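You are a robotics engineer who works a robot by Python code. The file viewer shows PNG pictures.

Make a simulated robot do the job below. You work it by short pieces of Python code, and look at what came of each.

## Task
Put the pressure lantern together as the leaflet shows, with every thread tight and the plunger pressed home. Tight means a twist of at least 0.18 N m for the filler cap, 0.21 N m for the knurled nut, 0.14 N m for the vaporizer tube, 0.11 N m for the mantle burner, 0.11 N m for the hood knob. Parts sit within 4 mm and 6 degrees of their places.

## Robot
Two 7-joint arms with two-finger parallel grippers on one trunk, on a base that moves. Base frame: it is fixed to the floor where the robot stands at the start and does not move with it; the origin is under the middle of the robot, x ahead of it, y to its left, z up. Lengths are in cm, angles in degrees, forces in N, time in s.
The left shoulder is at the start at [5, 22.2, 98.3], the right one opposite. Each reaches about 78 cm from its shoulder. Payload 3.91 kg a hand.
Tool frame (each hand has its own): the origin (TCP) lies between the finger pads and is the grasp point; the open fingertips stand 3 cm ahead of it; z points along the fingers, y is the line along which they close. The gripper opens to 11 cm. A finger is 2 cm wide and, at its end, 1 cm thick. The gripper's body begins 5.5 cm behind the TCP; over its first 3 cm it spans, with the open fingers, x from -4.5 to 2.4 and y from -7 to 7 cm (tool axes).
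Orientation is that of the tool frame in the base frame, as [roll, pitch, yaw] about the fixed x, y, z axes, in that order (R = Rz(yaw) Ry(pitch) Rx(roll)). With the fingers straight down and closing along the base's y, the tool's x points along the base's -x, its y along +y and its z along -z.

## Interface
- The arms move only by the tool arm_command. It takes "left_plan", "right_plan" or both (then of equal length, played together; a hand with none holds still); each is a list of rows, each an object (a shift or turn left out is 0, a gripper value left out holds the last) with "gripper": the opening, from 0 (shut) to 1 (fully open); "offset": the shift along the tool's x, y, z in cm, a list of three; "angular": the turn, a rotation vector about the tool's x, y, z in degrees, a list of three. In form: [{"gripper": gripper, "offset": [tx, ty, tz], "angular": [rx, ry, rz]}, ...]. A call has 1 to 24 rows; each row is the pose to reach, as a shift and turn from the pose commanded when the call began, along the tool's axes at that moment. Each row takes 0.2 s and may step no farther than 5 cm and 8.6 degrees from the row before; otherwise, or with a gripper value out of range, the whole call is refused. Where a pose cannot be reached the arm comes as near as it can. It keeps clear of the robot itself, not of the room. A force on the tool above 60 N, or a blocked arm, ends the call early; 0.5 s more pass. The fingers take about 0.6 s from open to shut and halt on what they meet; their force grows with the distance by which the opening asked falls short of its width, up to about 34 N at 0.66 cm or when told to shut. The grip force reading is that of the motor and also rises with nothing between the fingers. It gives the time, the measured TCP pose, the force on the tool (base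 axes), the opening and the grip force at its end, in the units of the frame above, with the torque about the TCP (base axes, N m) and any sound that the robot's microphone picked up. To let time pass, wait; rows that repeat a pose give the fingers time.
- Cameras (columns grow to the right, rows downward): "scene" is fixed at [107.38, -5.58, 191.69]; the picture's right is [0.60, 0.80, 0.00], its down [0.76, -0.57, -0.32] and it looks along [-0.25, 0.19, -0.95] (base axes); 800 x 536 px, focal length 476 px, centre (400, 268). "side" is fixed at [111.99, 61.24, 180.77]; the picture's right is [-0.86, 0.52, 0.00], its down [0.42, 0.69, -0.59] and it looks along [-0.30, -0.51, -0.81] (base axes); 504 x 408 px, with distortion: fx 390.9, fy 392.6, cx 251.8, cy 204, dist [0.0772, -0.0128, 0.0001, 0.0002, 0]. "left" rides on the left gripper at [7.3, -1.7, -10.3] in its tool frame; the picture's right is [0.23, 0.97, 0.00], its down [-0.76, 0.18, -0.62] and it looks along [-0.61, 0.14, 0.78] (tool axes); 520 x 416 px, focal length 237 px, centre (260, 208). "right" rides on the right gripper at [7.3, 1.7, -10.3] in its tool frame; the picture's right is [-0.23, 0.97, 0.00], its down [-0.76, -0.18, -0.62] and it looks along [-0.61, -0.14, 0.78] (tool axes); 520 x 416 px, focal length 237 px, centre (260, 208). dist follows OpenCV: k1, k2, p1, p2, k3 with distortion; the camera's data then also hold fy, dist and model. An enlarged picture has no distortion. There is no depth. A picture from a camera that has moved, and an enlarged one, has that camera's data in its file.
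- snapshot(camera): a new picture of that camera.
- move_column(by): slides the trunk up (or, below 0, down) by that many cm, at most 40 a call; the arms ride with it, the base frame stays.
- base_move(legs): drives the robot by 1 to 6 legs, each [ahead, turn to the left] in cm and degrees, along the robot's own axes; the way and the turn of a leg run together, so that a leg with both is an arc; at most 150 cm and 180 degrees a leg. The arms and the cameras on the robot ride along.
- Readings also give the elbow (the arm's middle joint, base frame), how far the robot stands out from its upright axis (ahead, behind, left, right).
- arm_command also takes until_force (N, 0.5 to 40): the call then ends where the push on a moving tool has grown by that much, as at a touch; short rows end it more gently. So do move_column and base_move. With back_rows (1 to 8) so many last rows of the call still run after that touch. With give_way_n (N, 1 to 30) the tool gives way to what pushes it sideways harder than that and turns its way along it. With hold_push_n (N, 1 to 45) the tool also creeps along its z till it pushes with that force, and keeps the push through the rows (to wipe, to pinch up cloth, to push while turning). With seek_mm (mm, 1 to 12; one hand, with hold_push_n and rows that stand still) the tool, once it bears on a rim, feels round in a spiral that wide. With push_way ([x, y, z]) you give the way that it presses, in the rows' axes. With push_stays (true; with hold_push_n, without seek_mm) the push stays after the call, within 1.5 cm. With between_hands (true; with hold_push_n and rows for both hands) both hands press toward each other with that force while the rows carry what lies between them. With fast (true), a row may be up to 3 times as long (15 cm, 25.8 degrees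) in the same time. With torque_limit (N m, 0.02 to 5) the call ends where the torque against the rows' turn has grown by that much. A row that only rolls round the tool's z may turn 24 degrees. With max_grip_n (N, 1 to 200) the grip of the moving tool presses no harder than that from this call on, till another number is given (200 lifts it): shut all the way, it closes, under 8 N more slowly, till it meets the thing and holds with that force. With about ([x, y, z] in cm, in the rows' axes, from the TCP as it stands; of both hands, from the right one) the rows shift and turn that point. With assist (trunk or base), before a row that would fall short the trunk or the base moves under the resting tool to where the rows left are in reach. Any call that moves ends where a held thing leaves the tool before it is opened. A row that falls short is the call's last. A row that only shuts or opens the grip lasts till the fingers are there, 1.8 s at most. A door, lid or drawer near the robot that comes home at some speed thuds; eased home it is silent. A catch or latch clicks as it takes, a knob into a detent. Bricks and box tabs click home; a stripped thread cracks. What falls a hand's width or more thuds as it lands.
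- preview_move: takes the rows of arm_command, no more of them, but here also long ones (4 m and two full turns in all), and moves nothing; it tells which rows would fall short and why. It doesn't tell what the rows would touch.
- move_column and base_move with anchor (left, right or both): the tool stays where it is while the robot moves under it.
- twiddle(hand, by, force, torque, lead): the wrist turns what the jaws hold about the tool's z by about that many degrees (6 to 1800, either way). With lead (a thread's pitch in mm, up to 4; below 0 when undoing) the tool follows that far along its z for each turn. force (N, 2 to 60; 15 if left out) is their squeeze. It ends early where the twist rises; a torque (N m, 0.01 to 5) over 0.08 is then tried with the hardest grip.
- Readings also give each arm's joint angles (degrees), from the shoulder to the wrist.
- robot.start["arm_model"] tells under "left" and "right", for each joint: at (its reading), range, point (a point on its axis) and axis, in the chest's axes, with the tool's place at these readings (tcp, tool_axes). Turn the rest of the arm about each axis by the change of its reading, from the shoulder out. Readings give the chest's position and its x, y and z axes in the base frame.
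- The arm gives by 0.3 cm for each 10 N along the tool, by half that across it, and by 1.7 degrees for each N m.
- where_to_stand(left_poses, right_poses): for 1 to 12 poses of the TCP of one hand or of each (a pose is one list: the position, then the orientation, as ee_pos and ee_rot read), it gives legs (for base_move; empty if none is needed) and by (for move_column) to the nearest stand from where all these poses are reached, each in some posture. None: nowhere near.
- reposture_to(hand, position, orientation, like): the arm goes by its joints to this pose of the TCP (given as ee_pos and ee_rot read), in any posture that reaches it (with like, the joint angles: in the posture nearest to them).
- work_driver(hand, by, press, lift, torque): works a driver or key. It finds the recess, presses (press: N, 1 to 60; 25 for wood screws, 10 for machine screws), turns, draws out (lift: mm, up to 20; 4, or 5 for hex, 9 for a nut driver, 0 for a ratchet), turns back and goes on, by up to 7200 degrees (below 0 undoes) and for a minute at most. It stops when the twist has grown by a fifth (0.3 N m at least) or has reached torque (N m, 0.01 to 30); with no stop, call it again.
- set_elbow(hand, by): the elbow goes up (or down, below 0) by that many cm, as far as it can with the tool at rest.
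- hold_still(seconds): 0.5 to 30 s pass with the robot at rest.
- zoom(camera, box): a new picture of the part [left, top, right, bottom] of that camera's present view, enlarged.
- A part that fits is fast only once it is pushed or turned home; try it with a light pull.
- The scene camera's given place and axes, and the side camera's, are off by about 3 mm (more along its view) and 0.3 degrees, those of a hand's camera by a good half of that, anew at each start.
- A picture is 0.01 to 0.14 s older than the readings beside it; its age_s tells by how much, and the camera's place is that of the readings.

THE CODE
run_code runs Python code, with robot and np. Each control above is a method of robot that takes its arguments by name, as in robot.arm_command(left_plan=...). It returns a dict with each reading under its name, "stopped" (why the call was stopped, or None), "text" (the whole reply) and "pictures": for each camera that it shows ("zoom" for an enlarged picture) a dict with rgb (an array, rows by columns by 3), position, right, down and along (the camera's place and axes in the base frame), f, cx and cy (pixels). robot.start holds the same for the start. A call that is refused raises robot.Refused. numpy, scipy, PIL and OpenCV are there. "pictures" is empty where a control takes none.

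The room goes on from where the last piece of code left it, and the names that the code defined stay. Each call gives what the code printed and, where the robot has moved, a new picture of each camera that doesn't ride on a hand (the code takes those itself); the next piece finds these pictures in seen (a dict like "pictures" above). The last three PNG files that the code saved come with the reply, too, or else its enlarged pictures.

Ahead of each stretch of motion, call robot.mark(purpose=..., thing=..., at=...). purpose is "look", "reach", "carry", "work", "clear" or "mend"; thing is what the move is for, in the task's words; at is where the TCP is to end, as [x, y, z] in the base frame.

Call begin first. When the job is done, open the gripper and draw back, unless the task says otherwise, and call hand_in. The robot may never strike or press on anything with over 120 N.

Request:
begin()

```text
The code runs in /workdir/runs/start0.
time: 0.0
left_ee_pos: [36.27, 17.54, 114.49]
left_ee_rot: [180.0, 0.1, -179.9]
left_wrist_force: [0.2, 0.5, 0.6]
left_ft_torque: [-0.01, 0.0, 0.0]
left_gripper_width: 10.98
left_grip_force: 0.1
left_joint angles: [147.0, 32.9, -103.8, 80.4, -44.8, 115.2, -127.9]
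left_elbow: [19.65, 36.75, 120.05]
right_ee_pos: [38.96, -9.95, 117.99]
right_ee_rot: [-180.0, 0.0, 179.9]
right_wrist_force: [0.0, 0.3, 0.4]
right_ft_torque: [0.01, -0.01, -0.01]
right_gripper_width: 11.0
right_grip_force: 0.1
right_joint angles: [149.8, 13.1, -113.2, 58.4, -36.6, 115.2, -134.5]
right_elbow: [20.43, -27.09, 123.39]
trunk travel left (down, up): [-22.5, 25.7]
robot x, y, heading: [0.06, 0.05, 0.2]
stands out: [43.9, 29.3, 43.7, 34.5]
chest position: [-0.04, 0.05, 98.36]
chest axes: [[1.0, 0.0, 0.0], [0.0, 1.0, 0.0], [0.0, 0.0, 1.0]]
at 0 s; pictures: scene, side
```

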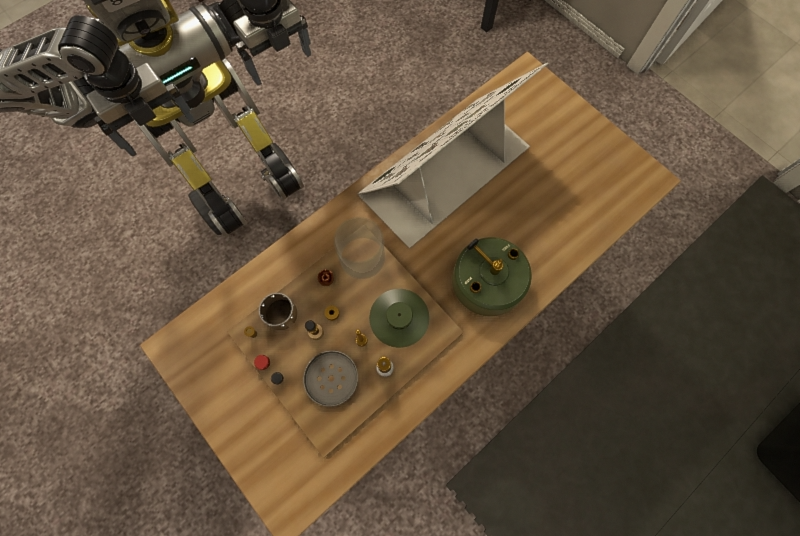

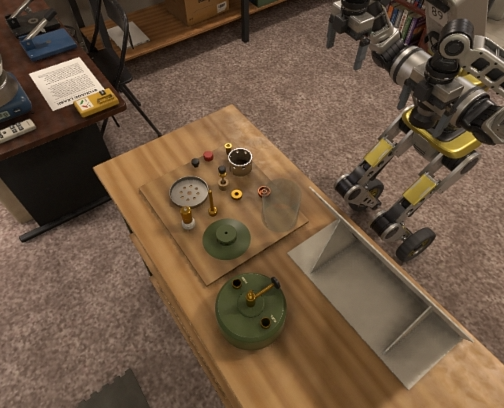

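```python
from PIL import Image
import json
def sv(p,name):
    Image.fromarray(p['rgb']).save(name)
l=robot.snapshot(camera='left'); r=robot.snapshot(camera='right')
print(l.keys()); print(l['text'])
sv(l['pictures']['left'],'l.png'); sv(r['pictures']['right'],'r.png')
z=robot.zoom(camera='scene',box=[220,200,460,470]); sv(z['pictures']['zoom'],'z.png')
print(z['text'])
print(robot.start.keys())
print(json.dumps(robot.start['arm_model'],default=lambda x:x.tolist()))
```

```text
dict_keys(['stopped', 'text', 'taken', 'pictures'])
taken
1.99 times; it has an f, cx and cy of its own
dict_keys(['stopped', 'text', 'time', 'left_ee_pos', 'left_ee_rot', 'left_wrist_force', 'left_ft_torque', 'left_gripper_width', 'left_grip_force', 'left_joint angles', 'left_elbow', 'right_ee_pos', 'right_ee_rot', 'right_wrist_force', 'right_ft_torque', 'right_gripper_width', 'right_grip_force', 'right_joint angles', 'right_elbow', 'trunk travel left (down, up)', 'robot x, y, heading', 'stands out', 'chest position', 'chest axes', 'pictures', 'arm_model'])
{"left": {"at": [147.02, 32.9, -103.76, 80.43, -44.81, 115.16, -127.9], "range": [[-66.0, 170.0], [-23.0, 147.0], [-147.0, 147.0], [2.0, 144.0], [-164.0, 164.0], [-115.0, 115.0], [-172.0, 172.0]], "point": [[5.0, 15.78, 0.0], [5.0, 22.22, 0.0], [9.08, 27.07, 6.29], [19.57, 36.76, 21.59], [25.44, 31.52, 26.8], [36.33, 17.54, 35.14], [36.33, 17.54, 29.64]], "axis": [[0.0, -1.0, 0.0], [-0.8389, 0.0, 0.5443], [-0.457, -0.5432, -0.7043], [0.7444, 0.1997, -0.6371], [-0.556, 0.7138, -0.4258], [0.7887, 0.6148, 0.0008], [-0.0011, 0.0001, 1.0]], "slides": [false, false, false, false, false, false, false], "tcp": [36.35, 17.54, 16.14], "tool_axes": [[-1.0, -0.0005, -0.0011], [-0.0005, 1.0, -0.0001], [0.0011, -0.0001, -1.0]]}, "right": {"at": [149.84, 13.08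, -113.19, 58.4, -36.57, 115.16, -134.54], "range": [[-66.0, 170.0], [-23.0, 147.0], [-147.0, 147.0], [2.0, 144.0], [-164.0, 164.0], [-115.0, 115.0], [-172.0, 172.0]], "point": [[5.0, -15.78, 0.0], [5.0, -22.22, 0.0], [9.37, -24.24, 7.52], [20.45, -27.17, 25.03], [26.68, -22.55, 30.41], [39.12, -9.94, 38.75], [39.13, -9.94, 33.25]], "axis": [[0.0, -1.0, 0.0], [0.8646, 0.0, -0.5024], [0.4894, -0.2263, 0.8422], [-0.75, 0.3836, 0.5389], [0.6354, 0.644, 0.426], [-0.7118, 0.7024, -0.0003], [0.0008, 0.0004, -1.0]], "slides": [false, false, false, false, false, false, false], "tcp": [39.14, -9.93, 19.75], "tool_axes": [[-1.0, 0.0015, -0.0008], [0.0015, 1.0, 0.0004], [0.0008, 0.0004, -1.0]]}}
at 0 s; pictures: l.png, r.png, z.png
```

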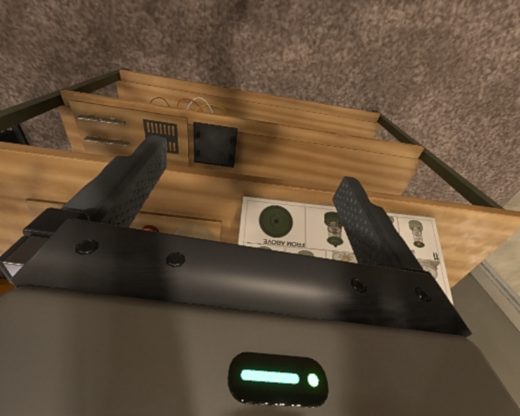

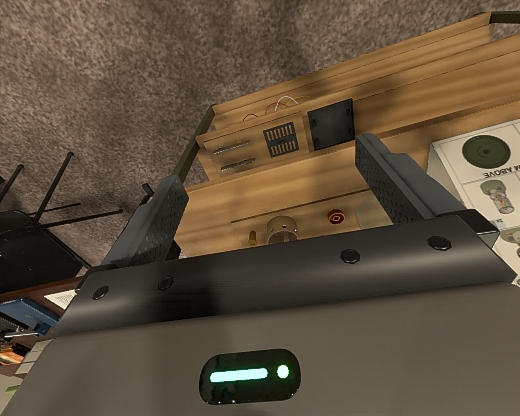

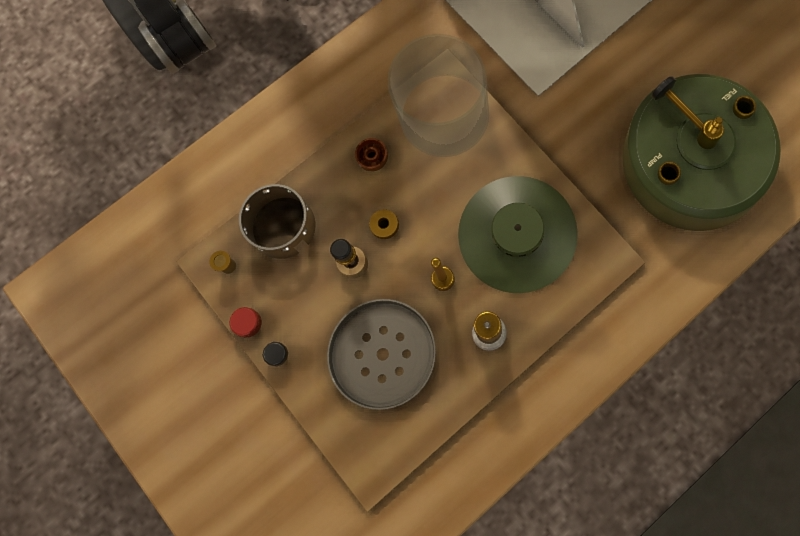

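```python
def zm(cam,box,name):
    z=robot.zoom(camera=cam,box=box); p=z['pictures']['zoom']; sv(p,name); return p
z1=zm('side',[150,125,320,275],'z1.png')
z2=zm('side',[200,255,310,355],'z2.png')
z3=zm('scene',[350,40,560,260],'z3.png')
for k in z1:
    if k!='rgb': print(k,z1[k])
for k,v in robot.start['pictures'].items():
    print(k,{a:b for a,b in v.items() if a!='rgb'})
```

```text
position [111.99  61.24 180.77]
right [-0.8565  0.5161  0.    ]
down [ 0.4167  0.6915 -0.5901]
along [-0.3046 -0.5054 -0.8073]
f 1071.3
cx 297.5
cy 214.9
age_s 0.021
scene {'position': array([107.38,  -5.58, 191.69]), 'right': array([0.6039, 0.797 , 0.    ]), 'down': array([ 0.7564, -0.5732, -0.3152]), 'along': array([-0.2512,  0.1904, -0.949 ]), 'f': 475.7, 'cx': 400.0, 'cy': 268.0, 'age_s': 0.041}
right {'position': array([ 31.89,  -8.27, 128.44]), 'right': array([0.229 , 0.9734, 0.0023]), 'down': array([ 0.7602, -0.1803,  0.624 ]), 'along': array([ 0.6079, -0.1411, -0.7813]), 'f': 237.0, 'cx': 260.0, 'cy': 208.0, 'age_s': 0.017}
left {'position': array([ 29.  ,  15.71, 124.78]), 'right': array([-2.287e-01,  9.735e-01, -6.000e-04]), 'down': array([0.7606, 0.1791, 0.624 ]), 'along': array([ 0.6076,  0.1423, -0.7814]), 'f': 237.0, 'cx': 260.0, 'cy': 208.0, 'age_s': 0.034}
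side {'position': array([111.99,  61.24, 180.77]), 'right': array([-0.8565,  0.5161,  0.    ]), 'down': array([ 0.4167,  0.6915, -0.5901]), 'along': array([-0.3046, -0.5054, -0.8073]), 'f': 390.9, 'cx': 251.8, 'cy': 204.0, 'fy': 392.6, 'dist': array([ 0.0772, -0.0128,  0.0001,  0.0002,  0.    ]), 'model': 'radial', 'age_s': 0.021}
at 0 s; pictures: z1.png, z2.png, z3.png
```

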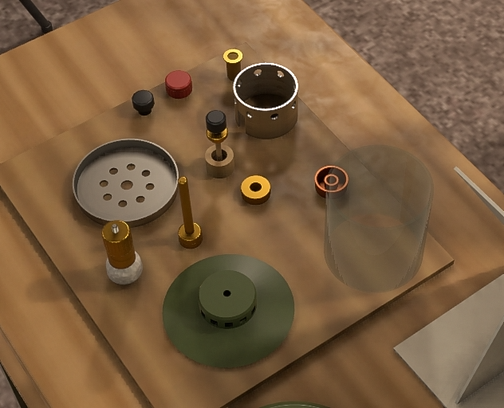

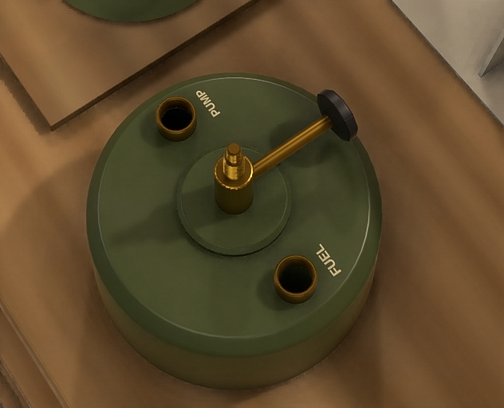

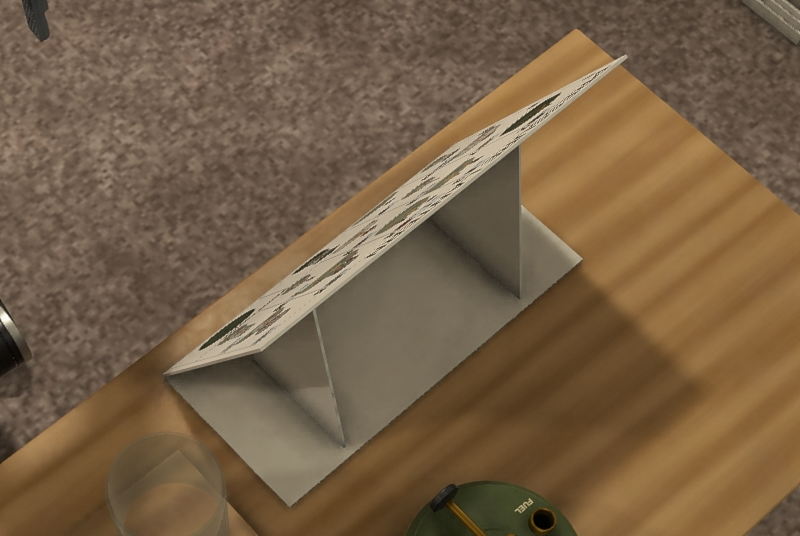

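```python
import cv2
from scipy.spatial.transform import Rotation as Rot
np.set_printoptions(precision=2,suppress=True,linewidth=160)
def ray(p,u,v):
    if 'dist' in p:
        K=np.array([[p['f'],0,p['cx']],[0,p['fy'],p['cy']],[0,0,1.]])
        x,y=cv2.undistortPoints(np.array([[[u,v]]],float),K,np.array(p['dist'],float))[0,0]
    else:
        x=(u-p['cx'])/p['f']; y=(v-p['cy'])/p['f']
    d=np.array(p['along'])+x*np.array(p['right'])+y*np.array(p['down'])
    return np.array(p['position'],float),d/np.linalg.norm(d)
def tri(*obs):
    A=np.zeros((3,3));b=np.zeros(3);rs=[ray(*o) for o in obs]
    for o,d in rs:
        M=np.eye(3)-np.outer(d,d);A+=M;b+=M@o
    x=np.linalg.solve(A,b)
    return x,np.array([np.linalg.norm(np.cross(x-o,d)) for o,d in rs])
def onz(p,u,v,z):
    o,d=ray(p,u,v);return o+d*(z-o[2])/d[2]
def proj(p,X):
    X=np.array(X,float)-np.array(p['position']);z=X@np.array(p['along'])
    x=X@np.array(p['right'])/z;y=X@np.array(p['down'])/z
    if 'dist' in p:
        k=p['dist'];r2=x*x+y*y;s=1+k[0]*r2+k[1]*r2*r2
        return np.stack([p['cx']+p['f']*x*s,p['cy']+p['fy']*y*s],-1)
    return np.stack([p['cx']+p['f']*x,p['cy']+p['f']*y],-1)
S=robot.start['pictures']['scene'];D=robot.start['pictures']['side']
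z0=z['pictures']['zoom']
print('table corner',tri((S,141,345),(D,232,104)), tri((z0,4,289),(D,232,104)))
print('tray corner',tri((z0,644,262),(D,208,284)),tri((z0,370,512),(D,139,187)))
print('hood top',tri((z0,517.5,227.5),(z1,227,293.5)))
print('plate hole',tri((z0,383,354),(z1,126.5,185)))
print('nut',tri((z0,383.5,223),(z1,255.5,187)))
print('cup',tri((z0,371,153),(z1,331,180)))
print('plunger',tri((z0,341,249),(z1,216,118)))
print('tube',tri((z0,435,262),(z1,183.5,180)))
print('burner',tri((z0,487,324),(z1,116,227)))
print('red',tri((z0,244,320),(z1,179,80)))
print('black',tri((z0,274,353),(z1,143,98)))
print('brass sleeve',tri((z0,221,261),(z1,232.5,56)))
print('collar',tri((z0,273,217),(z1,266,86)))
print('pump',tri((z0,669.5,172),(z2,176,115)))
print('fuel',tri((z0,744.5,105),(z2,295,274)))
print('stem',tri((z0,715,125),(z2,233.5,149)))
print('valve',tri((z0,664,88),(z2,338,114)))
print('leaf base',tri((z3,290,506),(D,288,253)),tri((z3,582,259),(D,409,389)))
print('leaf top',tri((z3,260,351),(D,339,220)),tri((z3,626,57),(D,471,343)))
```

```text
table corner (array([ 58.69, -41.37,  85.26]), array([0.01, 0.01])) (array([ 58.61, -41.59,  85.05]), array([0.03, 0.03]))
tray corner (array([99.58, 17.85, 85.65]), array([0.36, 0.36])) (array([102.82, -21.75,  85.79]), array([0.17, 0.17]))
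hood top (array([88.56,  8.39, 88.77]), array([0.11, 0.11]))
plate hole (array([ 90.51, -11.51,  85.99]), array([0.03, 0.03]))
nut (array([78.67, -3.16, 86.95]), array([0.07, 0.07]))
cup (array([71.02,  0.39, 87.07]), array([0.04, 0.04]))
plunger (array([80.27, -8.45, 94.24]), array([0.08, 0.08]))
tube (array([87.66, -1.48, 95.96]), array([0.1, 0.1]))
burner (array([95.68, -0.89, 94.32]), array([0.13, 0.13]))
red (array([ 78.6 , -21.47,  87.43]), array([0.01, 0.01]))
black (array([ 83.67, -20.7 ,  87.88]), array([0.01, 0.01]))
brass sleeve (array([ 72.2 , -19.77,  89.56]), array([0.05, 0.05]))
collar (array([ 71.85, -12.5 ,  90.83]), array([0.1, 0.1]))
pump (array([94.37, 24.65, 93.23]), array([0.17, 0.17]))
fuel (array([93.49, 36.21, 93.39]), array([0.17, 0.17]))
stem (array([93.88, 30.14, 98.45]), array([0.29, 0.29]))
valve (array([86.74, 29.96, 94.62]), array([0.23, 0.23]))
leaf base (array([76.2 , 20.85, 85.03]), array([0.27, 0.27])) (array([72.7 , 62.43, 85.39]), array([0.38, 0.38]))
leaf top (array([65.41, 25.  , 97.65]), array([1.07, 1.07])) (array([ 68.86,  62.14, 111.26]), array([0.05, 0.05]))
at 0 s; pictures: none, as the robot has not moved
```

```python
a=zm('left',[235,185,455,310],'z1.png')
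b=zm('right',[420,110,520,290],'z2.png')
for n in ['z1.png','z2.png']:
    Image.open(n).rotate(180).save(n)
```

```text
at 0 s; pictures: z1.png, z2.png
```

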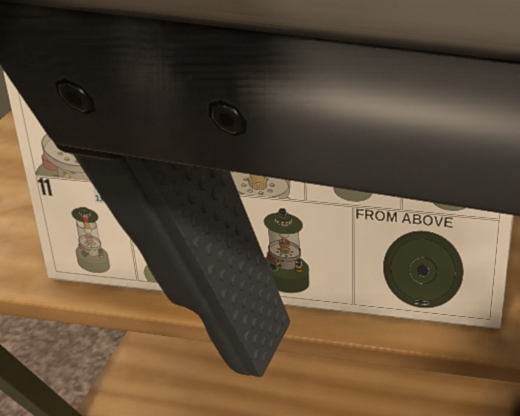

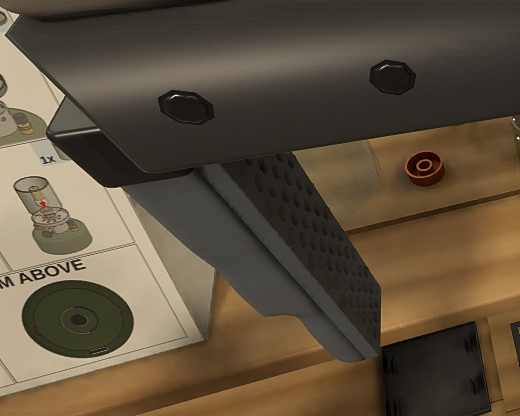

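```python
ST={k:v for k,v in robot.start.items() if k not in('pictures','arm_model')}
def upd(r):
    for k,v in r.items():
        if k not in('pictures',): ST[k]=v
    return r
def pose(h):
    return np.array(ST[h+'_ee_pos'],float),Rot.from_euler('xyz',ST[h+'_ee_rot'],degrees=True)
def Rdown(yaw=0,pitch=0,roll=0):
    # yaw 0: tool x -> -x base, y -> +y. pitch>0: fingers lean toward the heading (away from camera side)
    B=Rot.from_matrix(np.array([[-1,0,0],[0,1,0],[0,0,-1.]]).T)
    return Rot.from_euler('z',yaw,degrees=True)*Rot.from_euler('y',-pitch,degrees=True)*Rot.from_euler('x',roll,degrees=True)*B
def eul(R): return R.as_euler('xyz',degrees=True)
def row(p0,R0,p,R,g=None):
    d={'offset':[float(x) for x in R0.inv().apply(np.array(p)-p0)],'angular':[float(x) for x in (R0.inv()*R).as_rotvec(degrees=True)]}
    if g is not None: d['gripper']=float(g)
    return d
print(Rdown(10,52).as_matrix())
p0,R0=pose('left')
for p,R in [((36,35,117),Rdown(12,52)),((40,33,115),Rdown(15,50))]:
    print(robot.preview_move(left_plan=[row(p0,R0,p,R)])['text'])
for hand in ['left','right']:
  for P in [[[94,30,95],[94,30,118],[95.7,-1,93],[71,0,88]],[[94,36,95],[78.6,-21.5,87],[94,30,118],[72,-20,88]]]:
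    ps=[list(p)+list(eul(Rdown(0))) for p in P]
    print(hand,robot.where_to_stand(**{hand+'_poses':ps})['text'])
print('far table',onz(S,679,181,85.1),onz(S,528,52,85.1),onz(D,93,167,85.1),onz(S,300,535,85.1),onz(S,275,535,85.1))
print('wheels',tri((S,226,213),(D,343,185)),onz(S,222,212,10),onz(S,285,180,10))
```

```text
[[-0.61 -0.17  0.78]
 [-0.11  0.98  0.14]
 [-0.79  0.   -0.62]]
every row is in reach
every row is in reach
left legs: [[0.0, 18.4], [23.72, 0.0], [0.0, -78.4]]
by: 20.0
left legs: [[0.0, 18.4], [23.72, 0.0], [0.0, -78.4]]
by: 20.0
right legs: [[0.0, 45.0], [31.82, 0.0], [0.0, 15.0]]
by: 20.0
right legs: [[0.0, 45.0], [31.82, 0.0], [0.0, 15.0]]
by: 20.0
far table [103.15  85.62  85.1 ] [50.22 82.39 85.1 ] [112.02 -37.54  85.1 ] [111.77 -33.87  85.1 ] [108.77 -37.84  85.1 ]
wheels (array([ 19.99, -11.24,  46.46]), array([1.42, 1.42])) [ -5.44 -13.62  10.  ] [-2.19 15.59 10.  ]
at 0 s; pictures: scene, side
```

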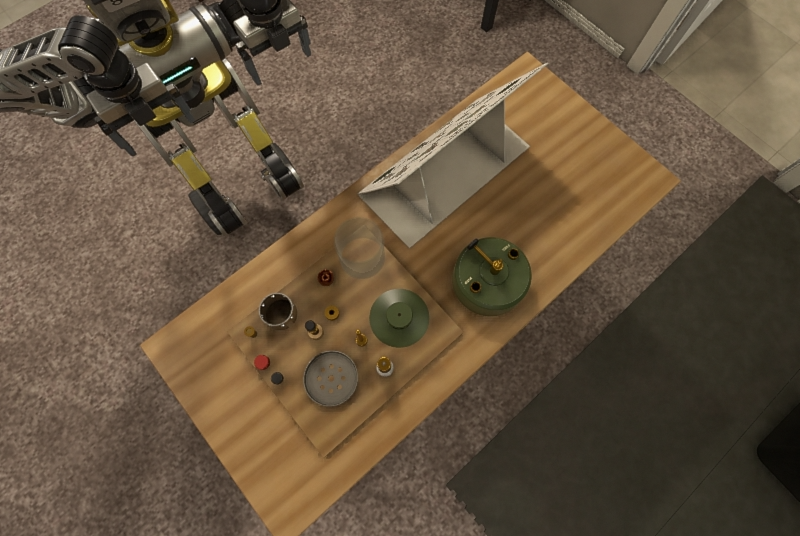

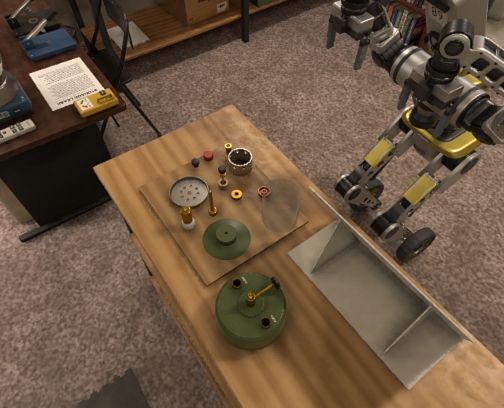

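```python
from scipy.spatial.transform import Slerp
CMD={h:pose(h) for h in('left','right')}
GR={'left':1.0,'right':1.0}
def brief(r,hs=('left','right')):
    s='t=%.1f stop=%s'%(r.get('time',-1),r.get('stopped'))
    for h in hs:
        if h+'_ee_pos' in r:
            s+='\n %s p=%s r=%s F=%s T=%s w=%s gf=%s q=%s'%(h,r[h+'_ee_pos'],r[h+'_ee_rot'],r[h+'_wrist_force'],r[h+'_ft_torque'],r[h+'_gripper_width'],r[h+'_grip_force'],r[h+'_joint angles'])
    known=('time','left_','right_','trunk travel','robot x','stands out','chest ')
    ex=[l for l in r['text'].split('\n') if not l.startswith(known)]
    if ex: s+='\n '+' | '.join(ex)
    print(s)
def mkpath(p0,R0,wps,g0=1.0,step=4.0,astep=7.5,blend=4.0,nmin=2):
    # wps: list of (p,R,g) ; corners are rounded; eased at both ends
    P=[np.array(p0,float)]+[np.array(w[0],float) for w in wps]
    Rs=[R0]+[w[1] for w in wps]
    G=[g0]
    for w in wps: G.append(w[2] if len(w)>2 and w[2] is not None else G[-1])
    L=[max(np.linalg.norm(P[i+1]-P[i])/step,(Rs[i].inv()*Rs[i+1]).magnitude()*180/np.pi/astep,1e-3) for i in range(len(wps))]
    T=np.r_[0,np.cumsum(L)]
    sl=Slerp(T,Rot.concatenate(Rs)); P=np.array(P)
    def lin(t): return np.array([np.interp(t,T,P[:,k]) for k in range(3)])
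    def pos(t):
        for i in range(1,len(T)-1):
            b=min(blend/step,L[i-1]/2,L[i]/2)
            if abs(t-T[i])<b:
                u=(t-T[i]+b)/(2*b)
                return (1-u)**2*lin(T[i]-b)+2*u*(1-u)*P[i]+u*u*lin(T[i]+b)
        return lin(t)
    tot=T[-1]
    n=max(nmin,int(np.ceil(tot+1.5)))
    w=np.ones(n); 
    if n>=4: w[0]=0.5;w[-1]=0.35;w[-2]=0.75
    elif n>=2: w[-1]=0.6
    ts=np.cumsum(w)/w.sum()*tot; ts[-1]=tot
    return [(pos(t),sl(min(t,tot)),float(np.interp(t,T,G))) for t in ts]
def play(h,path,show=True,**kw):
    r=None
    nch=int(np.ceil(len(path)/24)); per=int(np.ceil(len(path)/nch))
    for i in range(0,len(path),per):
        ch=path[i:i+per]; p0,R0=CMD[h]
        r=upd(robot.arm_command(**{h+'_plan':[row(p0,R0,p,R,g) for p,R,g in ch]},**kw))
        GR[h]=ch[-1][2] if ch[-1][2] is not None else GR[h]
        if r['stopped']:
            CMD[h]=pose(h); break
        CMD[h]=(np.array(ch[-1][0]),ch[-1][1])
    if show: brief(r,(h,))
    return r
def go(h,*wps,step=4.0,astep=7.5,blend=4.0,show=True,**kw):
    p0,R0=CMD[h]
    return play(h,mkpath(p0,R0,wps,GR[h],step,astep,blend),show,**kw)
def snap(cam,name=None):
    p=robot.snapshot(camera=cam)['pictures'][cam]
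    if name: sv(p,name)
    return p
robot.mark(purpose='look',thing='leaflet',at=[40,33,116])
go('left',((40,33,116),Rdown(15,50)))
L1=snap('left','l.png')
```

```text
t=2.3 stop=None
 left p=[40.0, 33.03, 115.95] r=[179.8, 50.0, -165.1] F=[0.3, -0.3, -1.1] T=[0.01, 0.0, -0.02] w=10.98 gf=0.0 q=[157.4, 63.7, -105.4, 109.3, -90.0, 96.5, -126.3]
 left joints allow a turn about the tool's z of: [40.0, -290.0]
at 2 s; pictures: scene, side, l.png
```

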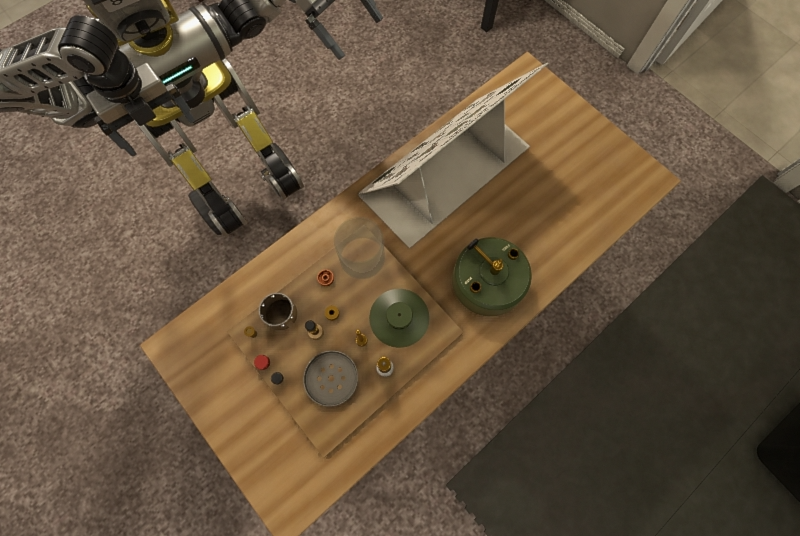

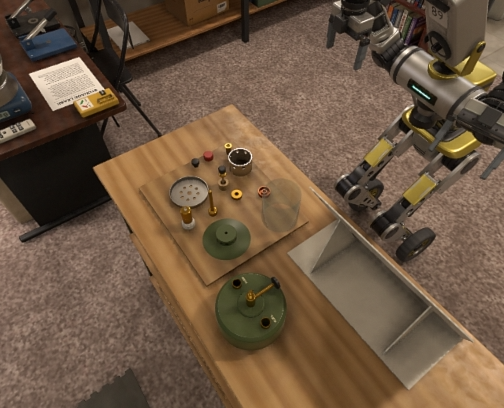

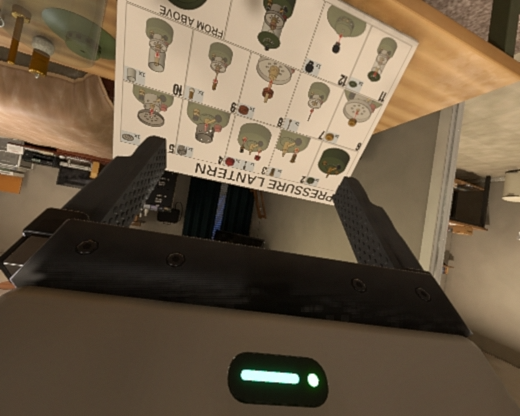

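```python
tiles=[]
for x in range(100,420,70):
    for y in range(0,190,55):
        tiles.append(robot.zoom(camera='left',box=[x,y,x+86,y+69])['pictures']['zoom'])
# leaflet plane
c_tl=tri((z3,626,57),(D,471,343))[0]
c_br=onz(z3,165,375,85.5)
print(c_tl,c_br)
ex=np.array([np.sin(np.radians(4.5)),-np.cos(np.radians(4.5)),0])
v=c_br-c_tl; wd=v@ex; ey=v-wd*ex; ht=np.linalg.norm(ey); ey/=ht
print(wd,ht,ey)
def rect(tiles,u0,u1,v0,v1,ppc):
    U,V=np.meshgrid(np.arange(u0,u1,1/ppc),np.arange(v0,v1,1/ppc))
    X=c_tl+U[...,None]*ex+V[...,None]*ey
    out=np.zeros(U.shape+(3,),np.uint8);best=np.zeros(U.shape)
    for t in tiles:
        uv=proj(t,X).astype(np.float32);H,W=t['rgb'].shape[:2]
        m=np.minimum(np.minimum(uv[...,0],W-1-uv[...,0]),np.minimum(uv[...,1],H-1-uv[...,1]))
        im=cv2.remap(t['rgb'],uv[...,0],uv[...,1],cv2.INTER_CUBIC)
        k=m>best;out[k]=im[k];best[k]=m[k]
    return out
Image.fromarray(rect(tiles,-1,43,-1,30,36)).save('leaf.png')
```

```text
[ 68.86  62.14 111.26] [57.63 19.23 85.5 ]
41.89833688380134 29.593319531105156 [-0.49 -0.04 -0.87]
at 2 s; pictures: leaf.png
```

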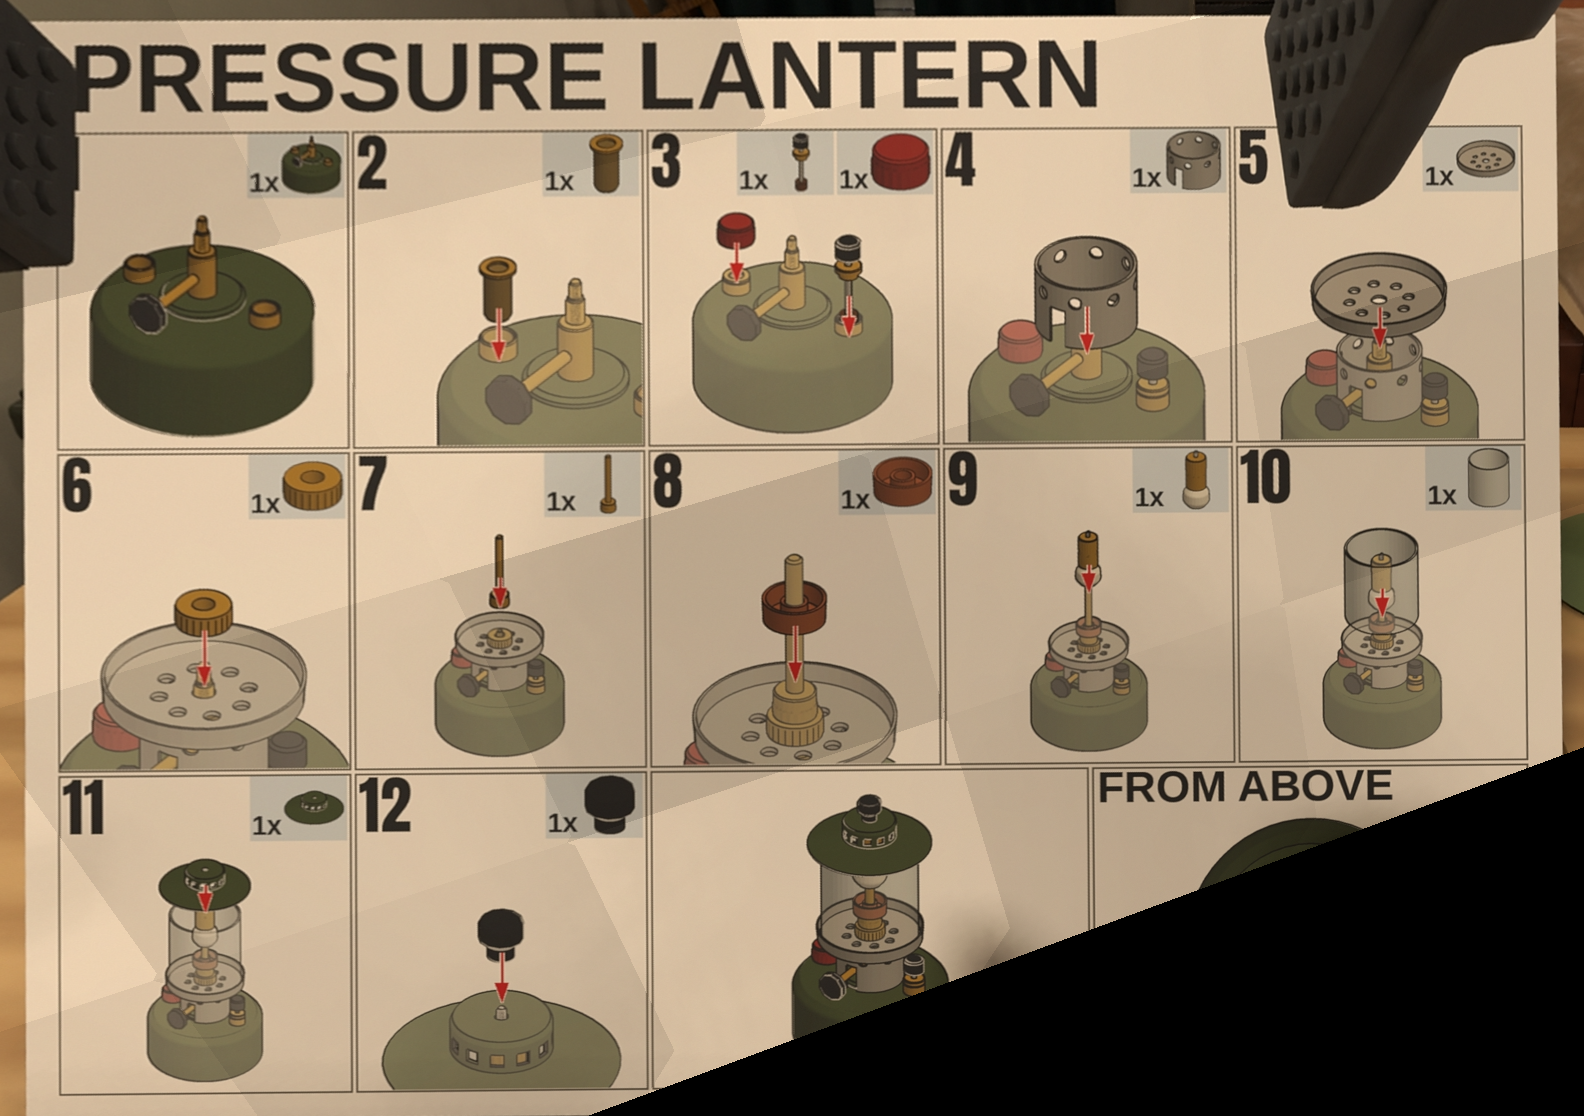

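```python
Image.fromarray(rect(tiles,0,25.5,2.3,11.7,60)).save('leaf1.png')
Image.fromarray(rect(tiles,24.5,42,2.3,20.5,60)).save('leaf2.png')
LP=robot.zoom(camera='left',box=[0,0,130,104])['pictures']['zoom']
Image.fromarray(LP['rgb']).rotate(180).resize((1040,832),Image.BICUBIC).save('z1.png')
```

```text
at 2 s; pictures: leaf1.png, leaf2.png, z1.png
```

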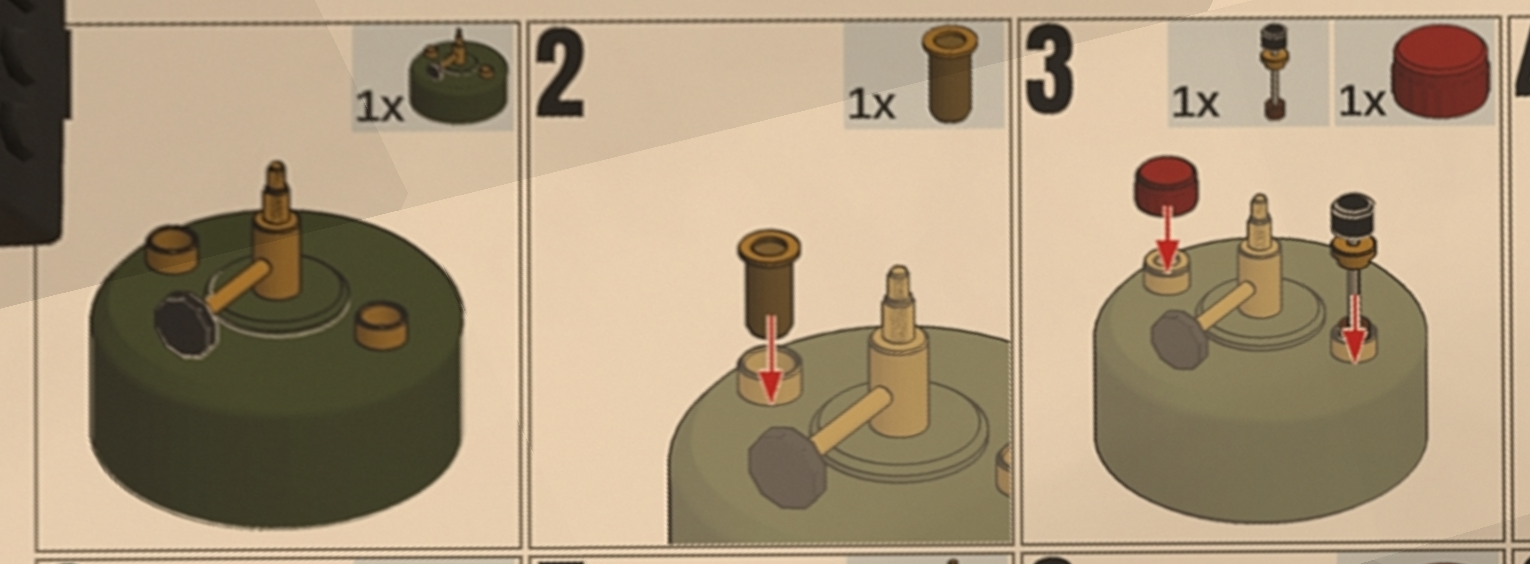

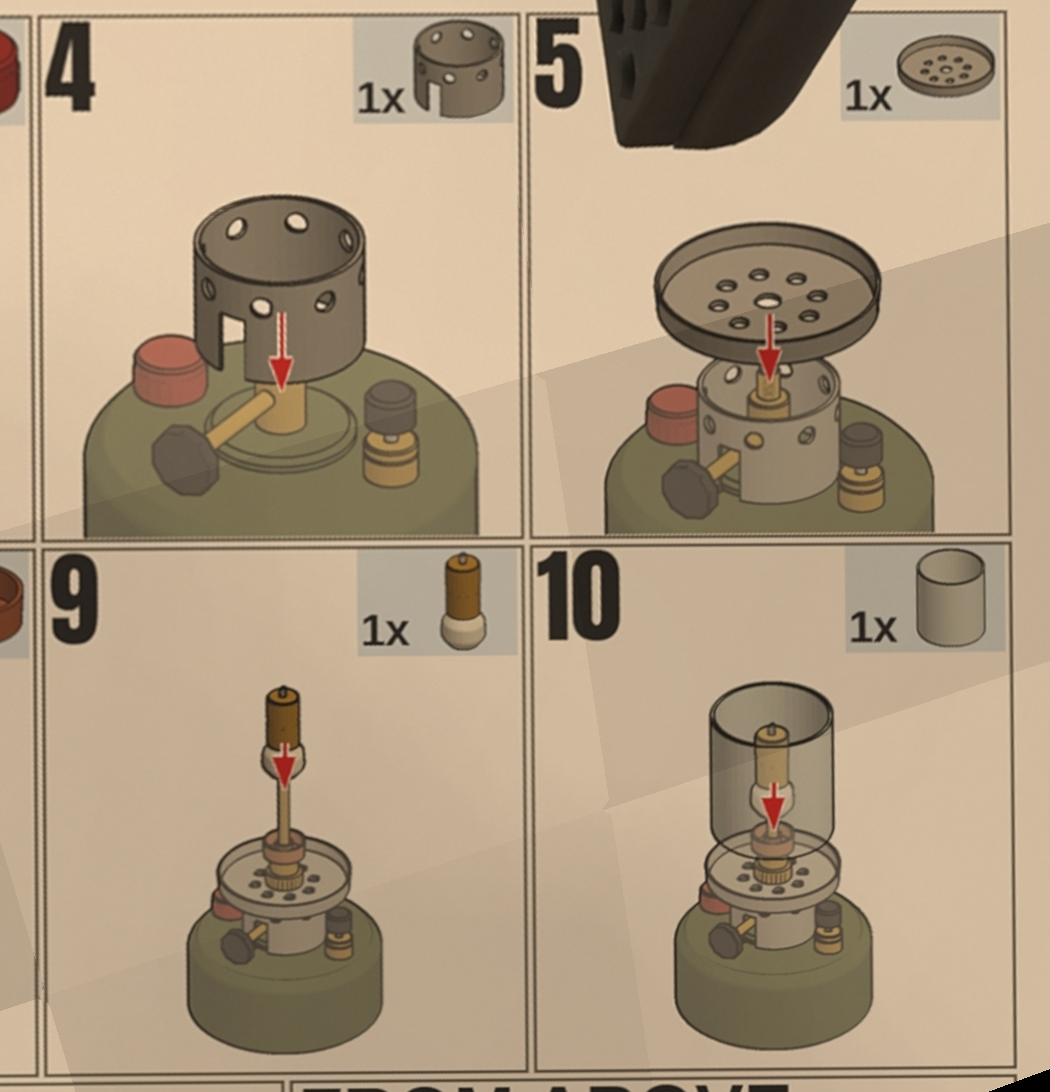

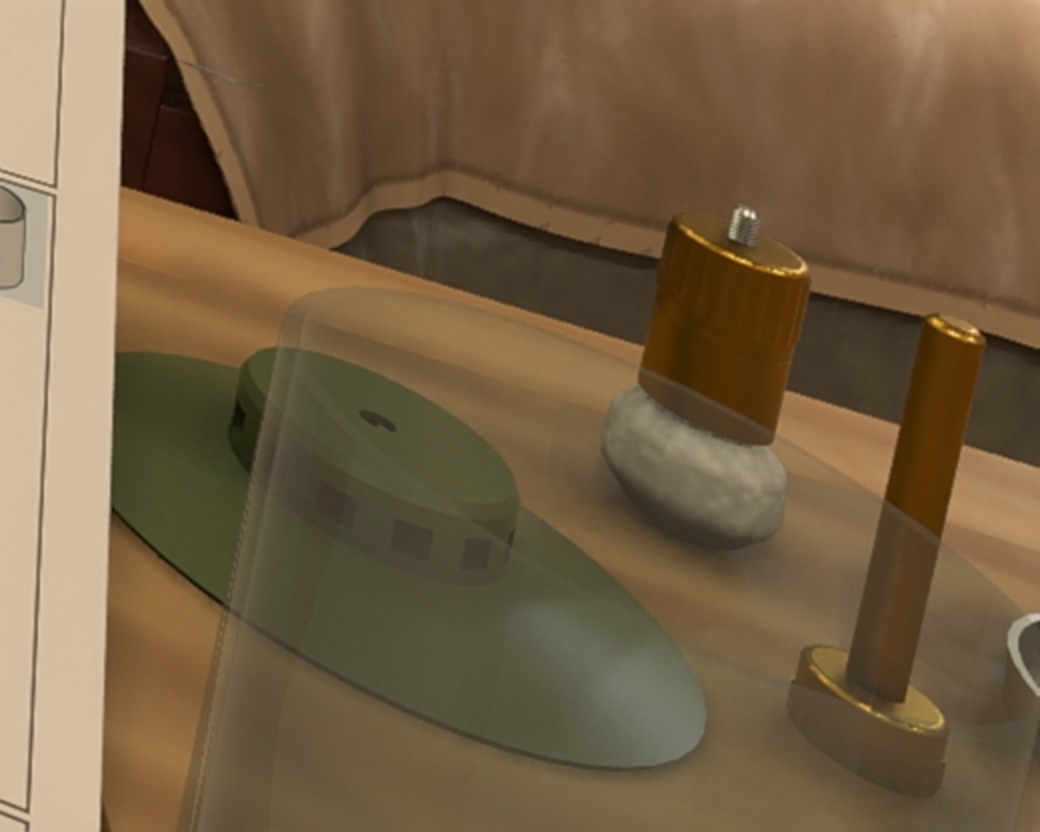

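```python
r1=zm('side',[320,0,504,270],'z1.png')
r2=zm('scene',[60,0,360,260],'z2.png')
def stand(res):
    x,y,h=ST['robot x, y, heading']
    if res.get('legs') is None: return None
    for d,t in res['legs']:
        if abs(t)<1e-6: x+=d*np.cos(np.radians(h));y+=d*np.sin(np.radians(h))
        else: h+=t
    return np.array([x,y,h,res['by']])
for X in [85,90,95,100,105,110]:
    res=robot.where_to_stand(left_poses=[[X,30,100]+list(eul(Rdown(0)))],right_poses=[[X,-10,100]+list(eul(Rdown(0)))])
    print(X,res['text'].replace('\n',' '),stand(res))
print(ST['stands out'],ST['left_elbow'])
```

```text
85 legs: None by: None None
90 legs: None by: None None
95 legs: None by: None None
100 legs: None by: None None
105 legs: None by: None None
110 legs: None by: None None
[44.5, 29.3, 54.7, 34.5] [10.81, 48.11, 111.9]
at 2 s; pictures: scene, side, z1.png, z2.png
```

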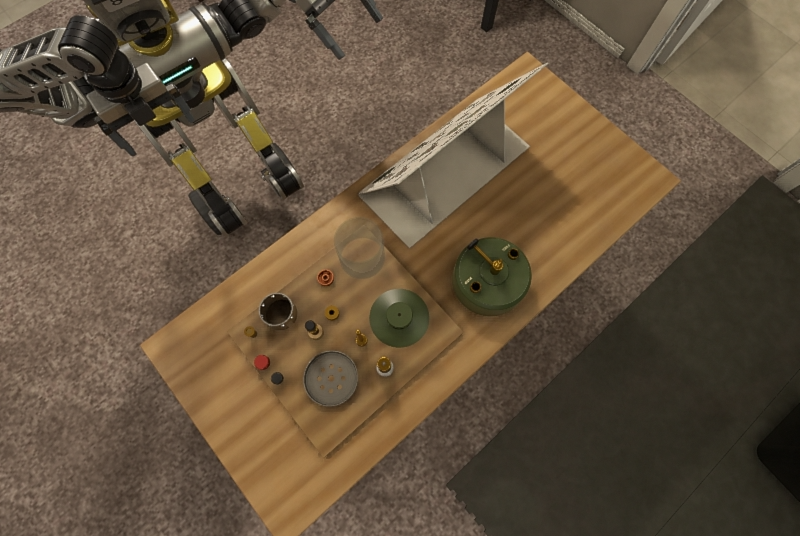

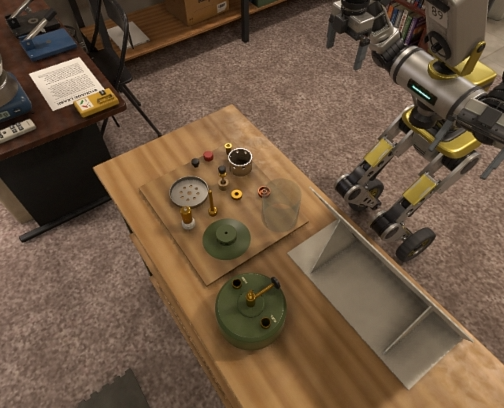

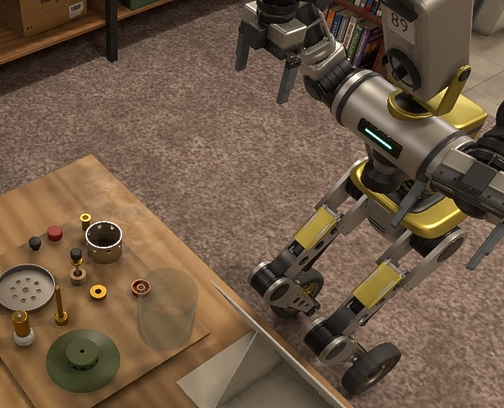

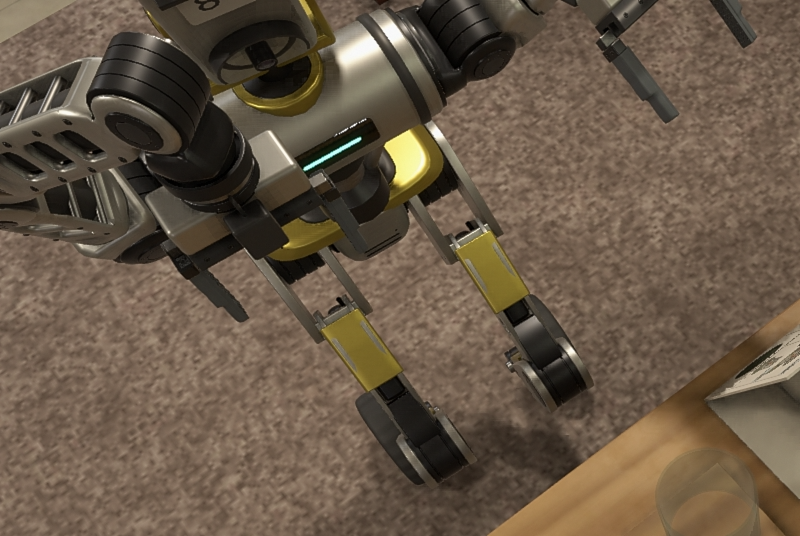

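```python
print('knees before',tri((r2,445,470),(r1,262,275)),tri((r2,568,385),(r1,318,332)))
robot.mark(purpose='reach',thing='strainer for the fuel neck (raise trunk to working height)',at=[39,-10,141])
r=upd(robot.move_column(by=23)); print(r['text'])
CMD={h:pose(h) for h in('left','right')}
r1=zm('side',[320,0,504,270],'z1.png')
r2=zm('scene',[60,0,360,260],'z2.png')
```

```text
knees before (array([ 22.15, -12.19,  45.7 ]), array([1.43, 1.43])) (array([22.82, 11.8 , 47.79]), array([1.11, 1.11]))
time: 5.7
left_ee_pos: [40.0, 33.0, 138.9]
left_ee_rot: [179.9, 49.8, -165.2]
left_wrist_force: [0.6, -1.0, -0.6]
left_ft_torque: [0.05, 0.0, 0.01]
left_gripper_width: 10.98
left_grip_force: 0.1
left_joint angles: [156.1, 63.9, -103.8, 109.3, -90.4, 97.1, -126.4]
left_elbow: [11.53, 48.35, 134.58]
right_ee_pos: [39.2, -9.92, 141.0]
right_ee_rot: [-180.0, 0.0, 179.9]
right_wrist_force: [-0.8, -0.8, 0.1]
right_ft_torque: [0.0, 0.01, -0.03]
right_gripper_width: 11.0
right_grip_force: 0.0
right_joint angles: [149.8, 13.2, -113.1, 58.7, -36.6, 115.0, -134.4]
right_elbow: [20.63, -27.18, 146.36]
trunk travel left (down, up): [-45.5, 2.7]
robot x, y, heading: [0.06, 0.05, 0.2]
stands out: [44.5, 29.3, 54.7, 34.6]
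chest position: [0.03, 0.06, 121.33]
chest axes: [[1.0, 0.0, 0.0001], [0.0, 1.0, 0.0], [-0.0001, 0.0, 1.0]]
at 6 s; pictures: scene, side, z1.png, z2.png
```

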